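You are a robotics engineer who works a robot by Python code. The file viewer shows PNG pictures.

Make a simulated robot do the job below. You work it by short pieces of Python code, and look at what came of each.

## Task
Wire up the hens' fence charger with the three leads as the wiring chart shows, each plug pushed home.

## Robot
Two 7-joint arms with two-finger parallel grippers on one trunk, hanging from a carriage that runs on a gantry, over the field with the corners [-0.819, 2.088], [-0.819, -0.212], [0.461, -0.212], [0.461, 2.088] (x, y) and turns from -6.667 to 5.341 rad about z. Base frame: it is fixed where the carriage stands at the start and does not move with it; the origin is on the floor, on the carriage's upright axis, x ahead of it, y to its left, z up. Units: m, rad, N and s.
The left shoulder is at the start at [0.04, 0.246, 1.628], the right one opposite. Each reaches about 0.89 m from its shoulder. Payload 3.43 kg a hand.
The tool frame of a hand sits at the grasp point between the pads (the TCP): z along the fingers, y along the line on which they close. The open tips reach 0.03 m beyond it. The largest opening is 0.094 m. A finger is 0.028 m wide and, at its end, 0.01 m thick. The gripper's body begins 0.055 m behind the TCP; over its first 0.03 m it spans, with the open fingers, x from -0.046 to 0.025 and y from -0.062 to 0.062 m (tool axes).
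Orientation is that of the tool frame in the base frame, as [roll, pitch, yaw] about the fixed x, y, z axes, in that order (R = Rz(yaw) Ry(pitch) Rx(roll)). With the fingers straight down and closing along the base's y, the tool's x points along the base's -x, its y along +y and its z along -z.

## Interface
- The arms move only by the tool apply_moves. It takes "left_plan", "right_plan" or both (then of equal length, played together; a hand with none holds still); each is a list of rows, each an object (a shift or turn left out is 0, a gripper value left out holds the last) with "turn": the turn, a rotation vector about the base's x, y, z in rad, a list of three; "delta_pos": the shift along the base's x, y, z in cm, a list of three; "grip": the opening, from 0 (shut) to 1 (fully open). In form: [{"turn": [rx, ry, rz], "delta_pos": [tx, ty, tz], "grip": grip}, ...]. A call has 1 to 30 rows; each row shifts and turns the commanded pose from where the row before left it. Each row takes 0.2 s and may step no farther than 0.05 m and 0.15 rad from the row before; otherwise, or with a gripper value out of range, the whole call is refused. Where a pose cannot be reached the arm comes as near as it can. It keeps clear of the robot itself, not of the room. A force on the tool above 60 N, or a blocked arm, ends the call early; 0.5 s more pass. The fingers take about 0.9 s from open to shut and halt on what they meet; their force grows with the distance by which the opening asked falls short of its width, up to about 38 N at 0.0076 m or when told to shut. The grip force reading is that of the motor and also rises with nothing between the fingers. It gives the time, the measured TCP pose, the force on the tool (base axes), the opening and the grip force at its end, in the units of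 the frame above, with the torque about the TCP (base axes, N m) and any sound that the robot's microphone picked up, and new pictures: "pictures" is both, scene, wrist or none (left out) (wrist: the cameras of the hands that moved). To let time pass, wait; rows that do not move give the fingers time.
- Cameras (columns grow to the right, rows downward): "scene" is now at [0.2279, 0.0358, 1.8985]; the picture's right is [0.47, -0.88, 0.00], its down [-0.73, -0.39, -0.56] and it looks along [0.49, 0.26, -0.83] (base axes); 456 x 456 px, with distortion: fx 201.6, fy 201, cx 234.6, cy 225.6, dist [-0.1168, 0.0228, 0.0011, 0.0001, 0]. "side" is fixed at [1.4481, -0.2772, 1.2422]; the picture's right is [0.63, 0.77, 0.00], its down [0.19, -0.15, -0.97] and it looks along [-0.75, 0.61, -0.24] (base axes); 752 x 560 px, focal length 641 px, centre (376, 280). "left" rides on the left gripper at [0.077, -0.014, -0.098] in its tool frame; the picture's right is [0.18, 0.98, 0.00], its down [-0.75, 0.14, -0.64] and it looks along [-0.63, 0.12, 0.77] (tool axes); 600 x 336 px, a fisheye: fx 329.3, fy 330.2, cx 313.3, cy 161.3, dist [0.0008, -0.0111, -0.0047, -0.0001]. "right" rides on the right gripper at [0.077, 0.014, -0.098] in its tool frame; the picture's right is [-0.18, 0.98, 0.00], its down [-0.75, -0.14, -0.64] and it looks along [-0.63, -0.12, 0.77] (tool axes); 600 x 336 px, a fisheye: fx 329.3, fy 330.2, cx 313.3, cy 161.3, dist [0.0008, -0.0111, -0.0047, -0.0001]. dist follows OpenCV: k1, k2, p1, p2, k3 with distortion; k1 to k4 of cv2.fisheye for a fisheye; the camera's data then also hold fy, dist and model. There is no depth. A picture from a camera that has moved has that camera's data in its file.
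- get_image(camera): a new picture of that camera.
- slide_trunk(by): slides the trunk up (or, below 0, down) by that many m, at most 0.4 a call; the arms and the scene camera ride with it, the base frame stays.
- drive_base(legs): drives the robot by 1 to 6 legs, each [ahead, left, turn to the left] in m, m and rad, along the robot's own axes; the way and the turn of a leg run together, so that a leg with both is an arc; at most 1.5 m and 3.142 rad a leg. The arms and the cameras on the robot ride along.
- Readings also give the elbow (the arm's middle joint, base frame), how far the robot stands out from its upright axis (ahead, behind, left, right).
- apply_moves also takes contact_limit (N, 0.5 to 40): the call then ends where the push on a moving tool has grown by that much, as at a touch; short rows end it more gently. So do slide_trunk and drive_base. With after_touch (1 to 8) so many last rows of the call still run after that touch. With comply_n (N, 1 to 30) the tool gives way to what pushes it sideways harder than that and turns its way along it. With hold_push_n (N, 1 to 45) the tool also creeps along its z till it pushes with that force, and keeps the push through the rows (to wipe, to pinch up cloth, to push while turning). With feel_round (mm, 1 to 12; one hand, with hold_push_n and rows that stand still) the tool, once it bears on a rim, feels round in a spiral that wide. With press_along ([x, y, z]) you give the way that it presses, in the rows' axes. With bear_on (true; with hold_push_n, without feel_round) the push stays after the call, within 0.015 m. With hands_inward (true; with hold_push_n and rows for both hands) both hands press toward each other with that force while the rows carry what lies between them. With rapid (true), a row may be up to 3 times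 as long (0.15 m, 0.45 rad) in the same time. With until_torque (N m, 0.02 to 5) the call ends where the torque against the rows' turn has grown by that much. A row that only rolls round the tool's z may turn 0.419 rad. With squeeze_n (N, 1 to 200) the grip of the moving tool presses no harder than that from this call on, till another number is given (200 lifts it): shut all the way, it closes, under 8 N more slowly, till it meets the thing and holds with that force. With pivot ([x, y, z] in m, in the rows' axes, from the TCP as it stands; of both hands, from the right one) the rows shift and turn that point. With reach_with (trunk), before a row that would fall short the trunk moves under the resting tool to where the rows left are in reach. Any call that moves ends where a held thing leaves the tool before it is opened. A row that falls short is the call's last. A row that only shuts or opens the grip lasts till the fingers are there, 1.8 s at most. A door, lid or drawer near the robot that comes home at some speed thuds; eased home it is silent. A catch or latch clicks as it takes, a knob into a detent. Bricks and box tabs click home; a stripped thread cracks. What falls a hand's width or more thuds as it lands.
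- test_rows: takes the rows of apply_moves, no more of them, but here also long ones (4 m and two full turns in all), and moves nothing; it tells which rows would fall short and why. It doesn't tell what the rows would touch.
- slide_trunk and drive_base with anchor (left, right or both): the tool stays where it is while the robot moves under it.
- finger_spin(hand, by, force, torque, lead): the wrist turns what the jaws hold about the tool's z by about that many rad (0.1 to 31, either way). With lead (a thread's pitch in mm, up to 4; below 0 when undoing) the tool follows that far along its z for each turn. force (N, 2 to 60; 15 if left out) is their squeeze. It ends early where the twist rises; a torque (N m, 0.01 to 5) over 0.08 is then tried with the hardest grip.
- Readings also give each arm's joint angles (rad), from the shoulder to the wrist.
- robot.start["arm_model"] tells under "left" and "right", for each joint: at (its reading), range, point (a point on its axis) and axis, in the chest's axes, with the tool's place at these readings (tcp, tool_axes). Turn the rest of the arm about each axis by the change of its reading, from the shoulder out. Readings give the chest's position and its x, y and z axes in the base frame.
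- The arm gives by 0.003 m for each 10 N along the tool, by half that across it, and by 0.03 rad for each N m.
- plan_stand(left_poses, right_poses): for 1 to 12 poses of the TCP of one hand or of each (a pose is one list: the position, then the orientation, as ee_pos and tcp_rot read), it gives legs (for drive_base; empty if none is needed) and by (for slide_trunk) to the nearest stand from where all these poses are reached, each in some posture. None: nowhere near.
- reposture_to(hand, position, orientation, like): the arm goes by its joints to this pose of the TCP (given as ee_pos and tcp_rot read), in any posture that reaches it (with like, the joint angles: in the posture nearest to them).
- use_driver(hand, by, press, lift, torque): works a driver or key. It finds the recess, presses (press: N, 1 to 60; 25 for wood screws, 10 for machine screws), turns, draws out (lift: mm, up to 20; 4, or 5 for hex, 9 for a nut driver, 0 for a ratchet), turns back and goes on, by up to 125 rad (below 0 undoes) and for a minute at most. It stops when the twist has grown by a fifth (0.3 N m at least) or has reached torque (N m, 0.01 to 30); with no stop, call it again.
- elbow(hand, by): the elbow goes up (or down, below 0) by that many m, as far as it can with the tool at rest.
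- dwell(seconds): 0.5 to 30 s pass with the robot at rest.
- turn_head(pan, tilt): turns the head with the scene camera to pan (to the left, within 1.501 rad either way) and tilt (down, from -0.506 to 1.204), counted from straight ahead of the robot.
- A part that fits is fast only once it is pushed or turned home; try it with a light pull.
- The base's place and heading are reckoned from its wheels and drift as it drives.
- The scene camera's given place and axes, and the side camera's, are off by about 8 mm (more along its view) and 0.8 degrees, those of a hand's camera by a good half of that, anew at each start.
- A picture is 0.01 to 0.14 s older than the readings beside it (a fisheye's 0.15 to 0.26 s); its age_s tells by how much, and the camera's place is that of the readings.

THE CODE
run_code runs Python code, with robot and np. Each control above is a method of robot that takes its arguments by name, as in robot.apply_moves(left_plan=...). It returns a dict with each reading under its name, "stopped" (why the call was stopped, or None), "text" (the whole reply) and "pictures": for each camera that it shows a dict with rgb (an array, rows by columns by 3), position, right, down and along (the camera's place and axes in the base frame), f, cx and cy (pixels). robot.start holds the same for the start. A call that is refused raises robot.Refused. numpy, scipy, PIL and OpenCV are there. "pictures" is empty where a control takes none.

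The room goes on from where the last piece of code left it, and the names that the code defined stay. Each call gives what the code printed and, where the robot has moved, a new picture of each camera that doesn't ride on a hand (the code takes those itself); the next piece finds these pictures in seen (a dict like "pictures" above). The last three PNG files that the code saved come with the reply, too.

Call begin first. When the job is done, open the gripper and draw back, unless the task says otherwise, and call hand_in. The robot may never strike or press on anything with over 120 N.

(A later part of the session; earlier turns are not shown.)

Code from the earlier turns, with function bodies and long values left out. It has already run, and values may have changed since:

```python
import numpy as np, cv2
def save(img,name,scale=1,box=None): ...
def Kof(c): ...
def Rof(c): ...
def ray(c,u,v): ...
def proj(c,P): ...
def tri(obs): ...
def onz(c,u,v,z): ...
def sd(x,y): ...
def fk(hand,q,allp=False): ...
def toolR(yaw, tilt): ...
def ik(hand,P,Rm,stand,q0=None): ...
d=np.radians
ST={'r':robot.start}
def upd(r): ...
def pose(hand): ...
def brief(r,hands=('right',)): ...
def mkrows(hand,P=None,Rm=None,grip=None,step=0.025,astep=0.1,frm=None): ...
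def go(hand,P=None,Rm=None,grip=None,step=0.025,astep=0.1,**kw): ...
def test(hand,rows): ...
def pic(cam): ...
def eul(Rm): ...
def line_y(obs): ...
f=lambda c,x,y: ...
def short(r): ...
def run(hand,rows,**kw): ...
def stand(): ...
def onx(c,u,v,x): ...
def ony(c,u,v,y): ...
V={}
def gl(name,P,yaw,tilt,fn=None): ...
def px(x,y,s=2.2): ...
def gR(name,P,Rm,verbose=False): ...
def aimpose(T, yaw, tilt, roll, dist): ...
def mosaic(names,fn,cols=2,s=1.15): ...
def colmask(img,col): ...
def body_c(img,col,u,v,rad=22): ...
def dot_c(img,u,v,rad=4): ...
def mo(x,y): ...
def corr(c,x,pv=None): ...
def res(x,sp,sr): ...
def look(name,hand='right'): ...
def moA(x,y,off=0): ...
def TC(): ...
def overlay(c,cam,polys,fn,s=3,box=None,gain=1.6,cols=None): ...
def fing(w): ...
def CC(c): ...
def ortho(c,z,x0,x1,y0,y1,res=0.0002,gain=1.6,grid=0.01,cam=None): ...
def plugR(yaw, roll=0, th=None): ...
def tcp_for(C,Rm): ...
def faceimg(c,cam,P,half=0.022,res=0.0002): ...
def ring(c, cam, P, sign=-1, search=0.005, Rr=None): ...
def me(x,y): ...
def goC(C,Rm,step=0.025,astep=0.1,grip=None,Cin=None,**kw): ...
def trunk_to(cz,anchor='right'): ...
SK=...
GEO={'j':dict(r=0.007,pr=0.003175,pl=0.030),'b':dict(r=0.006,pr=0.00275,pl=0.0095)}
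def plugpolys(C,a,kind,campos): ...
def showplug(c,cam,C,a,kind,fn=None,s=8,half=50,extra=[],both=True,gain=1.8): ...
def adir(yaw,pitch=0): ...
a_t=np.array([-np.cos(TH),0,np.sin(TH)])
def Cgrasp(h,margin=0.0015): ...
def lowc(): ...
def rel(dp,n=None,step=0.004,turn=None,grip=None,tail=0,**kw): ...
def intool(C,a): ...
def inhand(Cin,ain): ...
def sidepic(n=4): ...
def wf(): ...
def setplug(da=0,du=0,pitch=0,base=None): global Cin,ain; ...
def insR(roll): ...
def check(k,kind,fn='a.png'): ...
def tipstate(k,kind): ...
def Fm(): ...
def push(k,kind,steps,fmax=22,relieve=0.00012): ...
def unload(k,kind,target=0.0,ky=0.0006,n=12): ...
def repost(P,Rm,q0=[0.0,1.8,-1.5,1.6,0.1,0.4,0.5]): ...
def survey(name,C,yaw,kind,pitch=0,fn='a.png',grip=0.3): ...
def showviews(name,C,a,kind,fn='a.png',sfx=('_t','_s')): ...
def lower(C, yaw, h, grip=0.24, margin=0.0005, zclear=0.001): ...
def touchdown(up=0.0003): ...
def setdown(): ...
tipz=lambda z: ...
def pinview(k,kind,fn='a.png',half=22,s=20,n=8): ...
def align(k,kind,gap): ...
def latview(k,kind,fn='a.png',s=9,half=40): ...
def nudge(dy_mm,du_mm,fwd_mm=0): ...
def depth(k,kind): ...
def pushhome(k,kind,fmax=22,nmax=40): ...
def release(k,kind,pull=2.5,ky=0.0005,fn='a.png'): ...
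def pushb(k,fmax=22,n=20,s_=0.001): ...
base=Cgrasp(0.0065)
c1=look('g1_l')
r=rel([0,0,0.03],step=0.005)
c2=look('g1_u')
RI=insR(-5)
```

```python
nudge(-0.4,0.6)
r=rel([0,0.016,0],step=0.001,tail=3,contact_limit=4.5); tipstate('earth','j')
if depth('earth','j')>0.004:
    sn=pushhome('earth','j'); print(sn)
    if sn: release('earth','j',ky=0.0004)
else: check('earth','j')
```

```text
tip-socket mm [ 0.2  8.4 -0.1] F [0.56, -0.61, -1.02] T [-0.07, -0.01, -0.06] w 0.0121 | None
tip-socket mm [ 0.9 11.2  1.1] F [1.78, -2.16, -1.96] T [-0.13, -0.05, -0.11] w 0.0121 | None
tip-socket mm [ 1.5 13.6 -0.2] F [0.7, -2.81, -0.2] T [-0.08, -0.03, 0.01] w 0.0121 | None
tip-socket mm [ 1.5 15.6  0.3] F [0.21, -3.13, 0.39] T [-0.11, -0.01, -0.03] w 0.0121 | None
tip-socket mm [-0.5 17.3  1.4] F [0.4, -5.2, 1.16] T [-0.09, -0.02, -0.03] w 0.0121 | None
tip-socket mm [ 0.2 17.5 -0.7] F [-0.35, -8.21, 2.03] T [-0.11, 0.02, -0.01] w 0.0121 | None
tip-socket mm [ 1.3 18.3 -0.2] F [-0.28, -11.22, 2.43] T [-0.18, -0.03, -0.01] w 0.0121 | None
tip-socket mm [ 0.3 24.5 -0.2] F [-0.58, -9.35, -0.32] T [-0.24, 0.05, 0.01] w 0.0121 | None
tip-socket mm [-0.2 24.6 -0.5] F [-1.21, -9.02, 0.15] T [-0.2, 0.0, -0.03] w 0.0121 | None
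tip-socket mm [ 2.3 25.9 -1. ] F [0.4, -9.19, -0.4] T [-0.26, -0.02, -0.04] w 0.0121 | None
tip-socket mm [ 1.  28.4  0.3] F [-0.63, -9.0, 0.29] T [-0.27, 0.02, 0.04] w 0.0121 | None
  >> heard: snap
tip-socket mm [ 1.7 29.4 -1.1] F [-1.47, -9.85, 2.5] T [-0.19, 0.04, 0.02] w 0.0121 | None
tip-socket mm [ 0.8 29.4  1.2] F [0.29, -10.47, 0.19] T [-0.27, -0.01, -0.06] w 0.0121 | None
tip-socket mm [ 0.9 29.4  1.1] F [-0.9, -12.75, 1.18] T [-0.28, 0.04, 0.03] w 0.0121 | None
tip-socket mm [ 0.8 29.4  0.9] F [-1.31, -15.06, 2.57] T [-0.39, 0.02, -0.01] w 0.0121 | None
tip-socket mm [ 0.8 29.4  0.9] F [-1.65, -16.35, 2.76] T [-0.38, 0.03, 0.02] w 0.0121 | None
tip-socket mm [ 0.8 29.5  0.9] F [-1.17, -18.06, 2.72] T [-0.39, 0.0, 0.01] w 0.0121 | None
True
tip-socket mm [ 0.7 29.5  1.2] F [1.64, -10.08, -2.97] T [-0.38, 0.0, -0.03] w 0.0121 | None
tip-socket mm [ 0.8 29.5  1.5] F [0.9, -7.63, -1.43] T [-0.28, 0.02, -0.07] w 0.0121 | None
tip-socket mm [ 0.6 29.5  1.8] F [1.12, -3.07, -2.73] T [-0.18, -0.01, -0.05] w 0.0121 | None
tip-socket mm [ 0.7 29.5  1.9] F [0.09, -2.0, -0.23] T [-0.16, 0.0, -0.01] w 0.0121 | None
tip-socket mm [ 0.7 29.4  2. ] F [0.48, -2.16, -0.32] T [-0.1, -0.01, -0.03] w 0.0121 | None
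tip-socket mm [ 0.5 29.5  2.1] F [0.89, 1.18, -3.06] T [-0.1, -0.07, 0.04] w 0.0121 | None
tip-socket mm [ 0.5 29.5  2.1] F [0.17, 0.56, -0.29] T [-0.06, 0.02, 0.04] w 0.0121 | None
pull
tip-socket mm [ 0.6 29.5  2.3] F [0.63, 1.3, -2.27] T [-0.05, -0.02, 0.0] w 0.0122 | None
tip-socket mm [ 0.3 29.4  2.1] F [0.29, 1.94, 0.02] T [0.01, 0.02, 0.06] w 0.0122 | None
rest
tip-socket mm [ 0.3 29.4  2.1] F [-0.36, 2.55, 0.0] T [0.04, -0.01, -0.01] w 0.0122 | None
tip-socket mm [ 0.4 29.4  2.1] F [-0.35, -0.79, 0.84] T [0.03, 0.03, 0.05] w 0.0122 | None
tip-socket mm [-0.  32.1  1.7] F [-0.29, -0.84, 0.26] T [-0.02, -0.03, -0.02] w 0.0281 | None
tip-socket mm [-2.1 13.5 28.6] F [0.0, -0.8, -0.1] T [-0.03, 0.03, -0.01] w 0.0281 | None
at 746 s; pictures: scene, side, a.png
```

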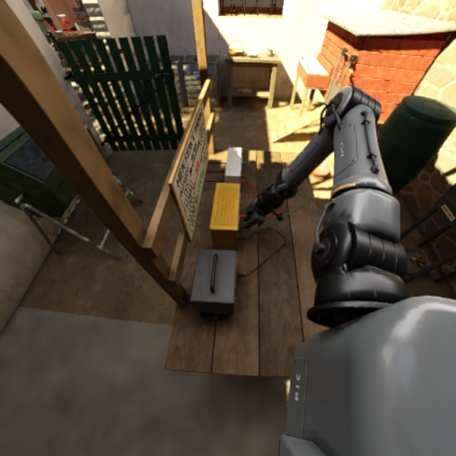

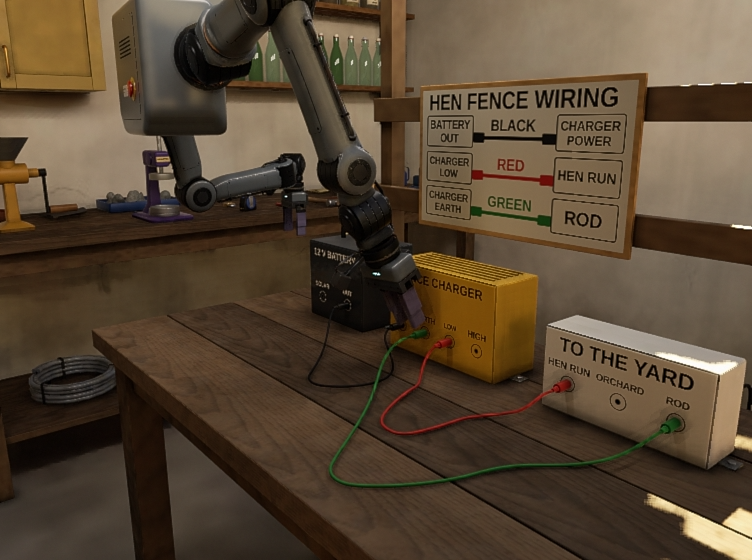

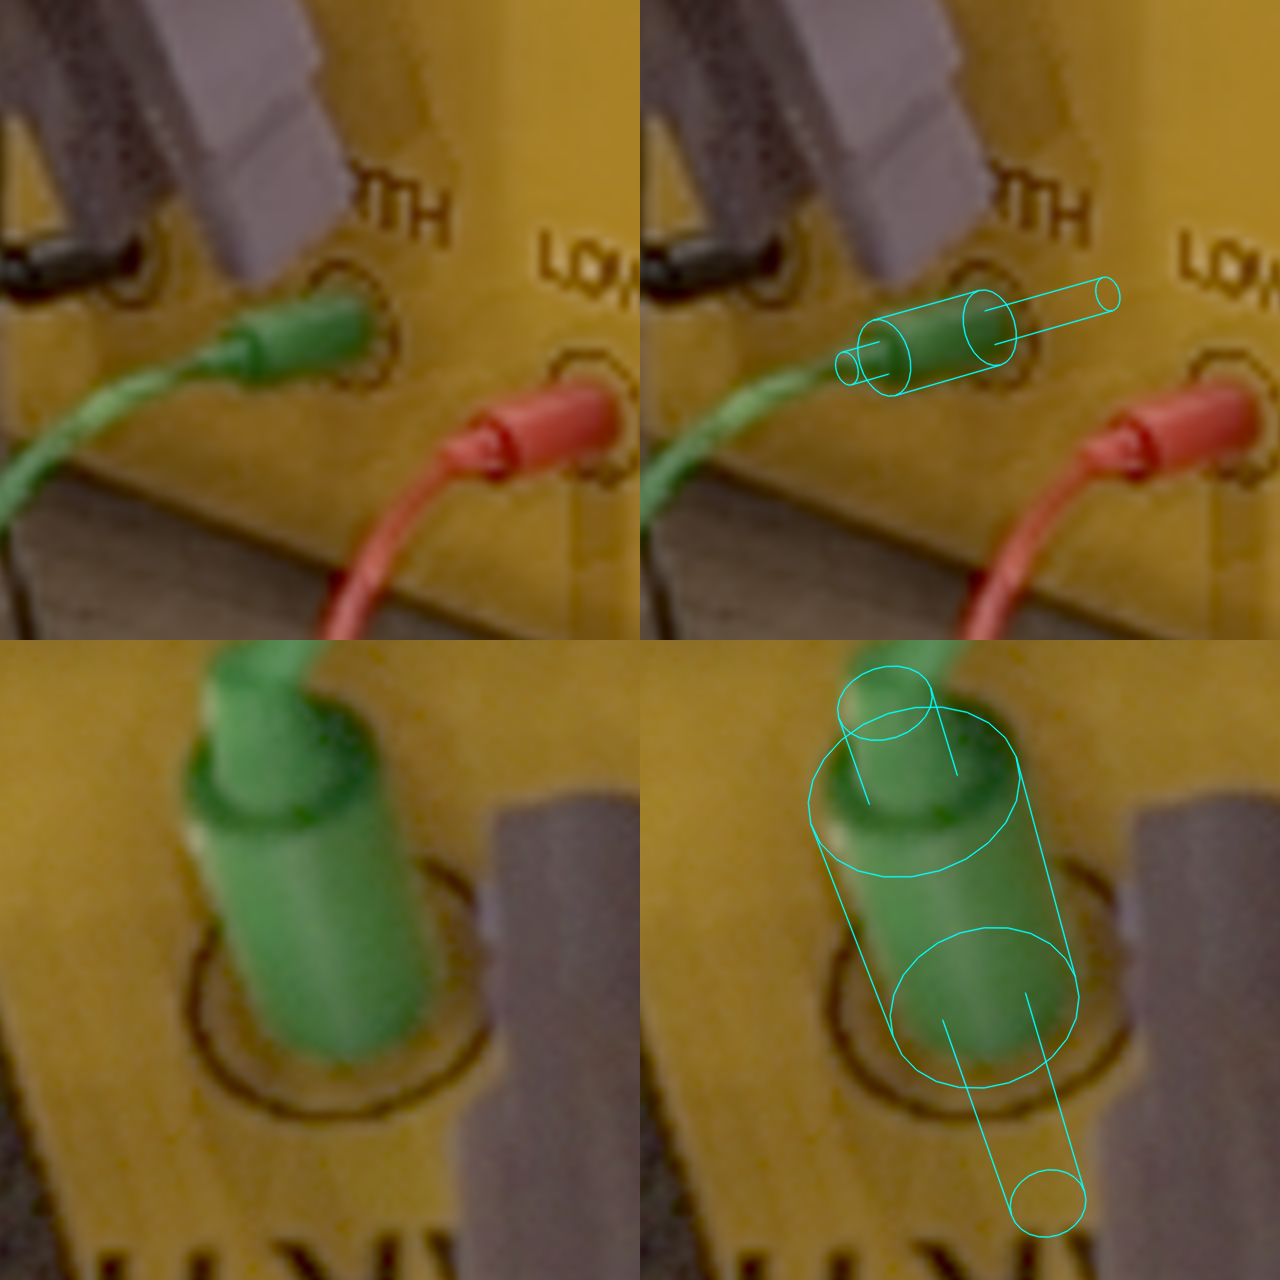

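```python
goC([0.65,0.38,0.98],plugR(90,0)); run('right',[{'grip':1.0}]); trunk_to(1.48)
gR('fin1',[0.65,0.41,1.04],toolR(d(90),d(-22)))
gR('fin2',[0.44,0.41,1.06],toolR(d(90),d(-22)))
g=lambda n: cv2.resize(np.clip(255*(V[n]['rgb'][30:230,130:530]/255.)**0.55,0,255).astype(np.uint8),None,fx=3,fy=3,interpolation=cv2.INTER_CUBIC)
save(np.vstack([g(n) for n in('fin1','fin2') if n in V]),'a.png')
go('right',[0.58,0.18,1.12],toolR(d(90),d(0))); r=upd(robot.slide_trunk(by=0.12)); brief(r,('left','right'))
upd(robot.dwell(seconds=3))
sp=sidepic(6); save(np.clip(255*(sp['rgb']/255.)**0.75,0,255),'b.png',3,(290,70,752,500))
```

```text
left pos [-0.319, 0.8184, 1.0469] rot [3.14, 0.001, -1.735] F [-0.6, 0.0, -0.3] T [-0.03, 0.02, 0.02] w 0.0939 gf 0.0 q [0.143, 0.206, 0.119, 1.655, 0.641, -1.881, -0.768] elb [-0.2878, 0.4727, 1.1722]
right pos [0.5828, 0.1802, 1.1372] rot [-3.138, 0.001, -1.56] F [0.8, 0.4, -0.1] T [0.02, 0.0, 0.04] w 0.0942 gf 0.0 q [0.684, 2.388, -1.965, 2.147, -0.389, 0.073, 1.058] elb [0.4785, 0.1144, 1.664]
stopped: the arm was blocked (arm near the robot's body); the commanded pose is now the measured one clock 760.2
  >> stops so far: 5
  >> stopped: the arm was blocked (arm near the robot's body); the commanded pose is now the measured one
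at 763 s; pictures: scene, side, a.png, b.png
```

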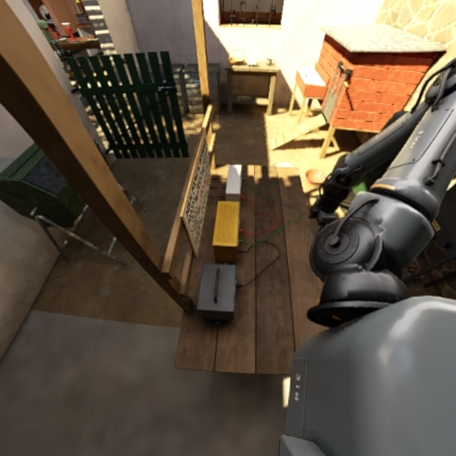

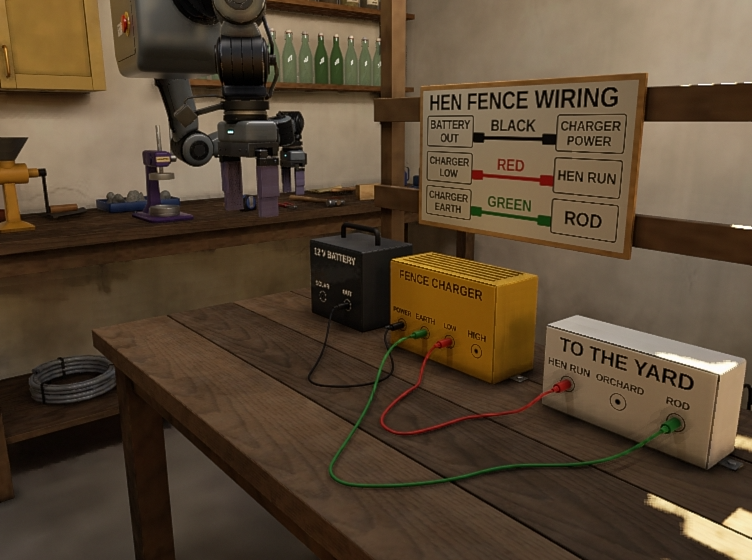

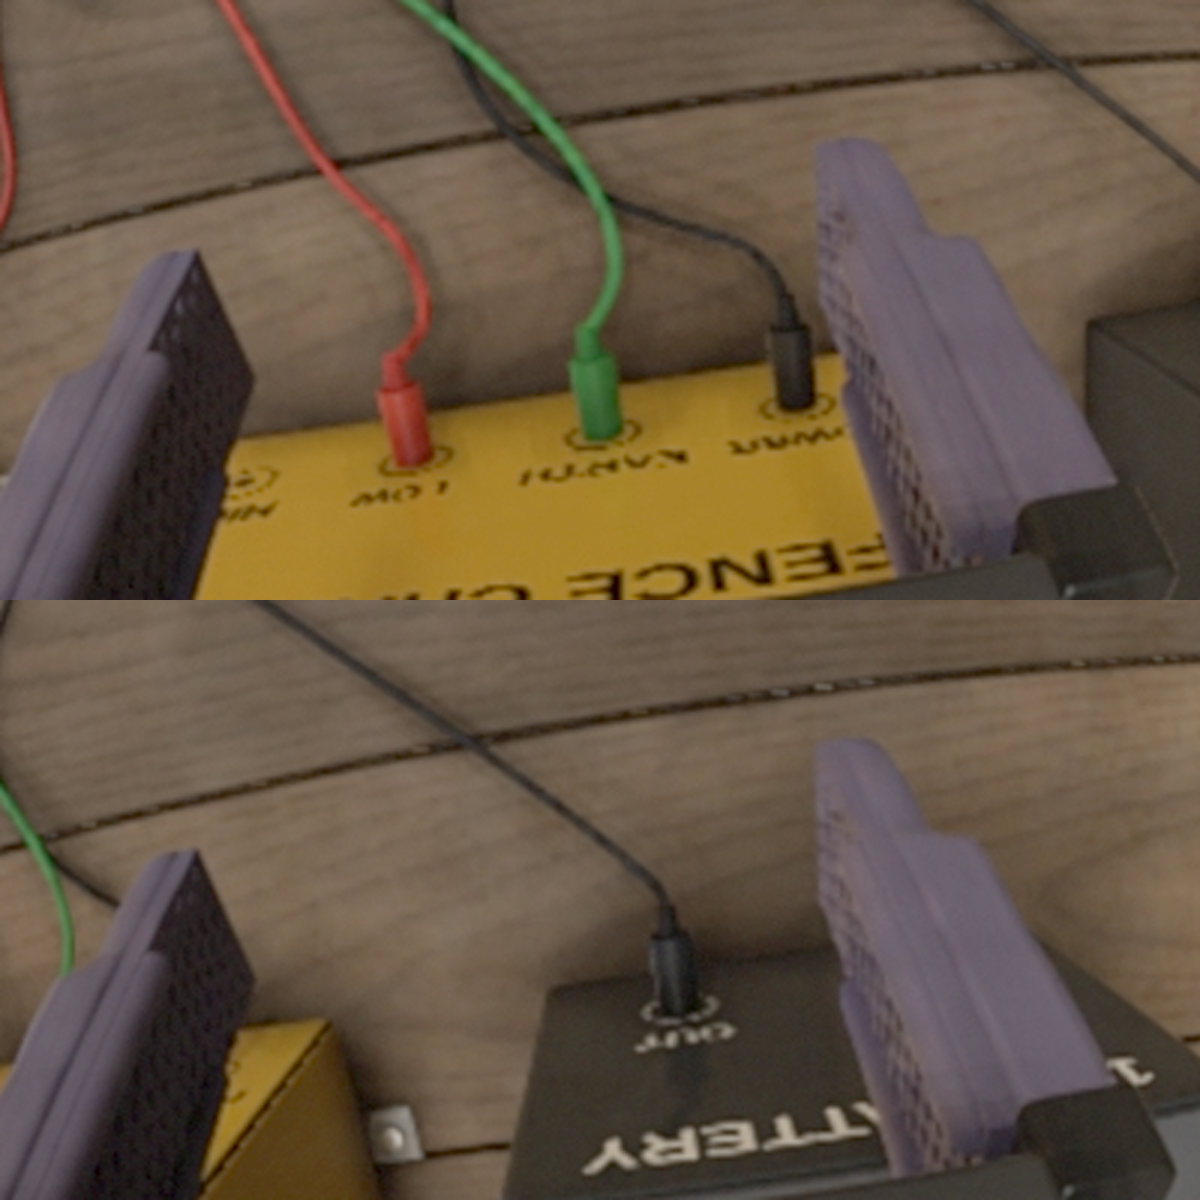

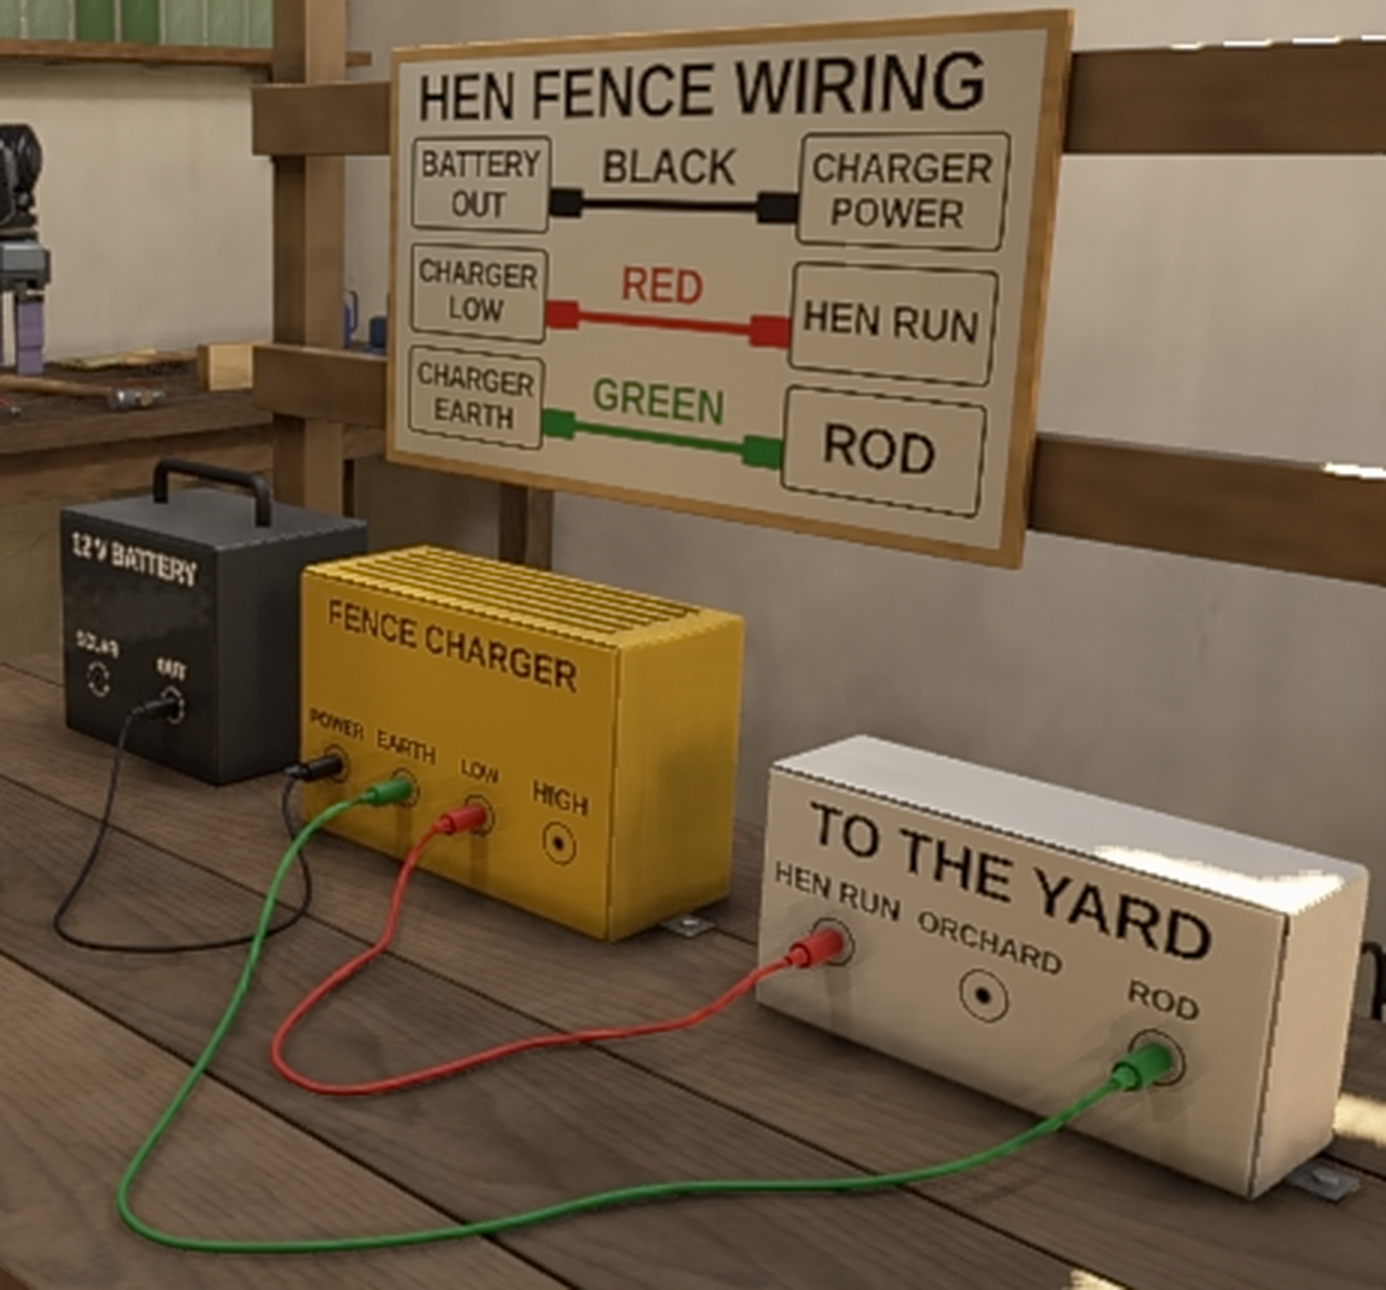

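```python
rows=mkrows('right',[0.66,0.18,1.07],toolR(d(90),0),step=0.015); test('right',rows)
r=run('right',rows); brief(r,('left','right'))
r=upd(robot.dwell(seconds=2)); brief(r,('left','right'))
sp=sidepic(6); save(np.clip(255*(sp['rgb']/255.)**0.75,0,255),'b.png',3,(290,220,752,500))
```

```text
every row is in reach
left pos [-0.3196, 0.8187, 1.0461] rot [3.14, 0.001, -1.735] F [0.2, 0.1, -0.4] T [0.02, 0.04, 0.02] w 0.0939 gf 0.0 q [0.143, 0.204, 0.12, 1.653, 0.641, -1.88, -0.768] elb [-0.2878, 0.4749, 1.1772]
right pos [0.659, 0.1802, 1.0711] rot [-3.14, 0.003, -1.57] F [-0.5, -0.5, -0.7] T [0.0, 0.03, -0.04] w 0.0942 gf 0.1 q [0.777, 2.117, -2.07, 1.789, -0.333, 0.176, 1.079] elb [0.5384, 0.1382, 1.5967]
stopped: None clock 765.0
  >> right joints allow a turn about the tool's z of: [2.443, -4.363]
  >> stops so far: 5
left pos [-0.3197, 0.8187, 1.046] rot [3.14, 0.001, -1.735] F [0.2, -0.1, 0.1] T [0.0, 0.01, -0.01] w 0.0939 gf 0.0 q [0.143, 0.204, 0.12, 1.653, 0.641, -1.88, -0.768] elb [-0.2878, 0.4749, 1.1772]
right pos [0.6588, 0.1801, 1.0714] rot [-3.14, 0.003, -1.57] F [0.4, -0.6, -0.5] T [-0.01, 0.01, 0.0] w 0.0942 gf 0.0 q [0.777, 2.119, -2.068, 1.792, -0.333, 0.173, 1.079] elb [0.5342, 0.1402, 1.5963]
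stopped: None clock 767.0
  >> stops so far: 5
at 767 s; pictures: scene, side, b.png
```

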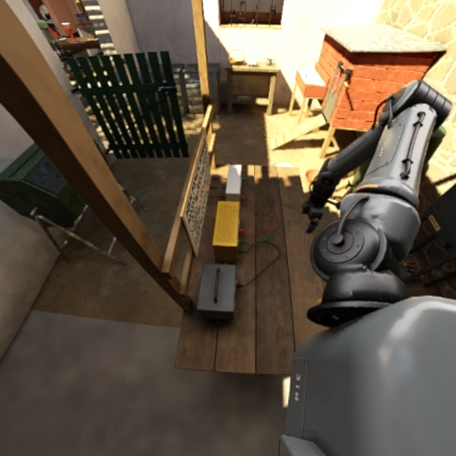

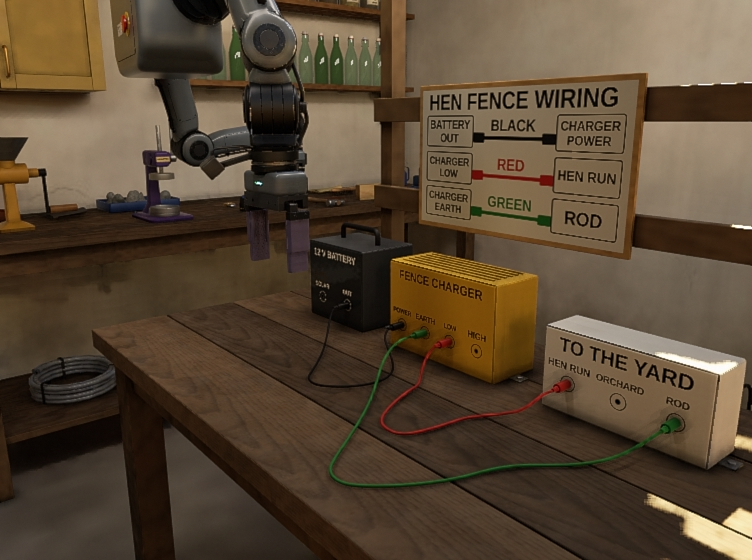

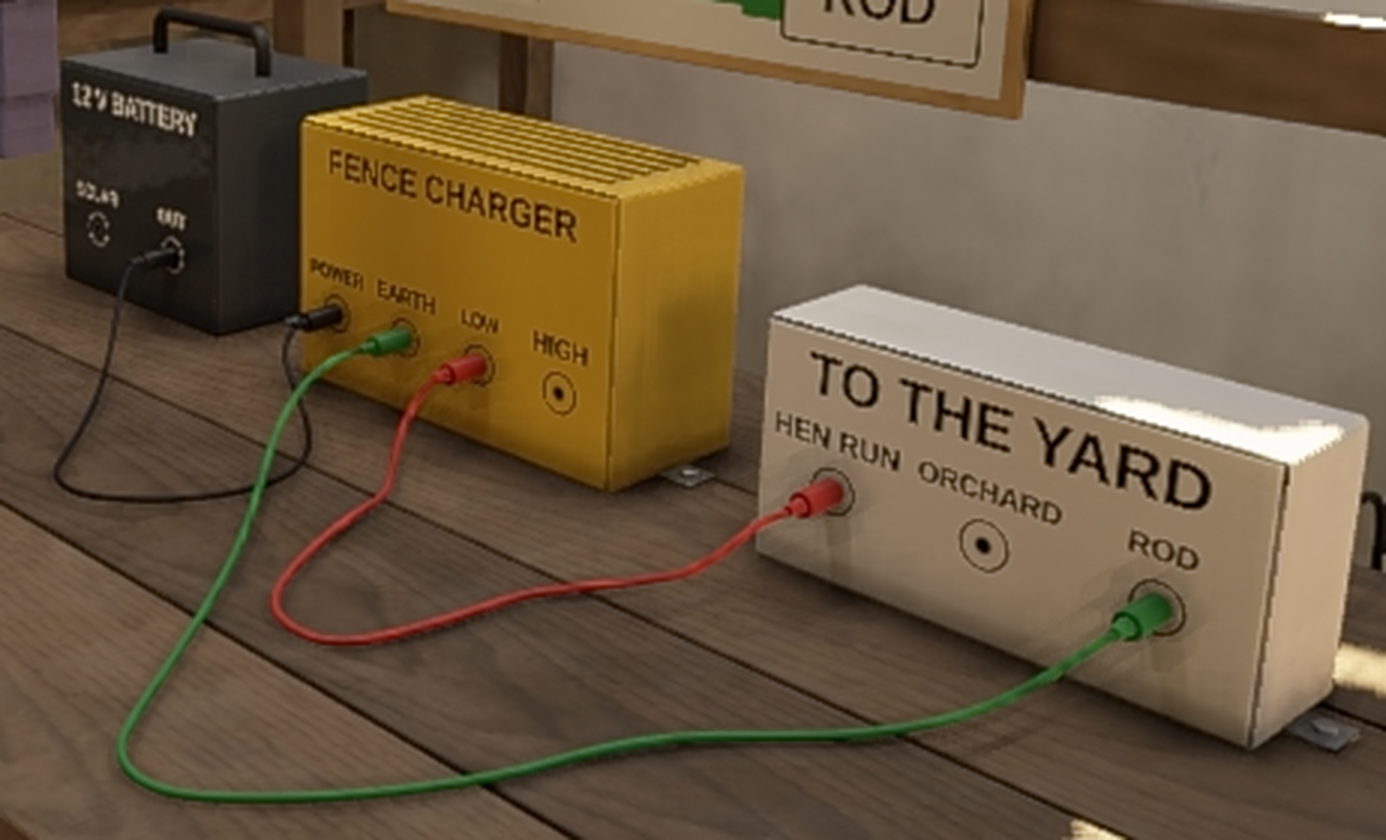

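Request:
hand_in()

```text
Handed in.
```

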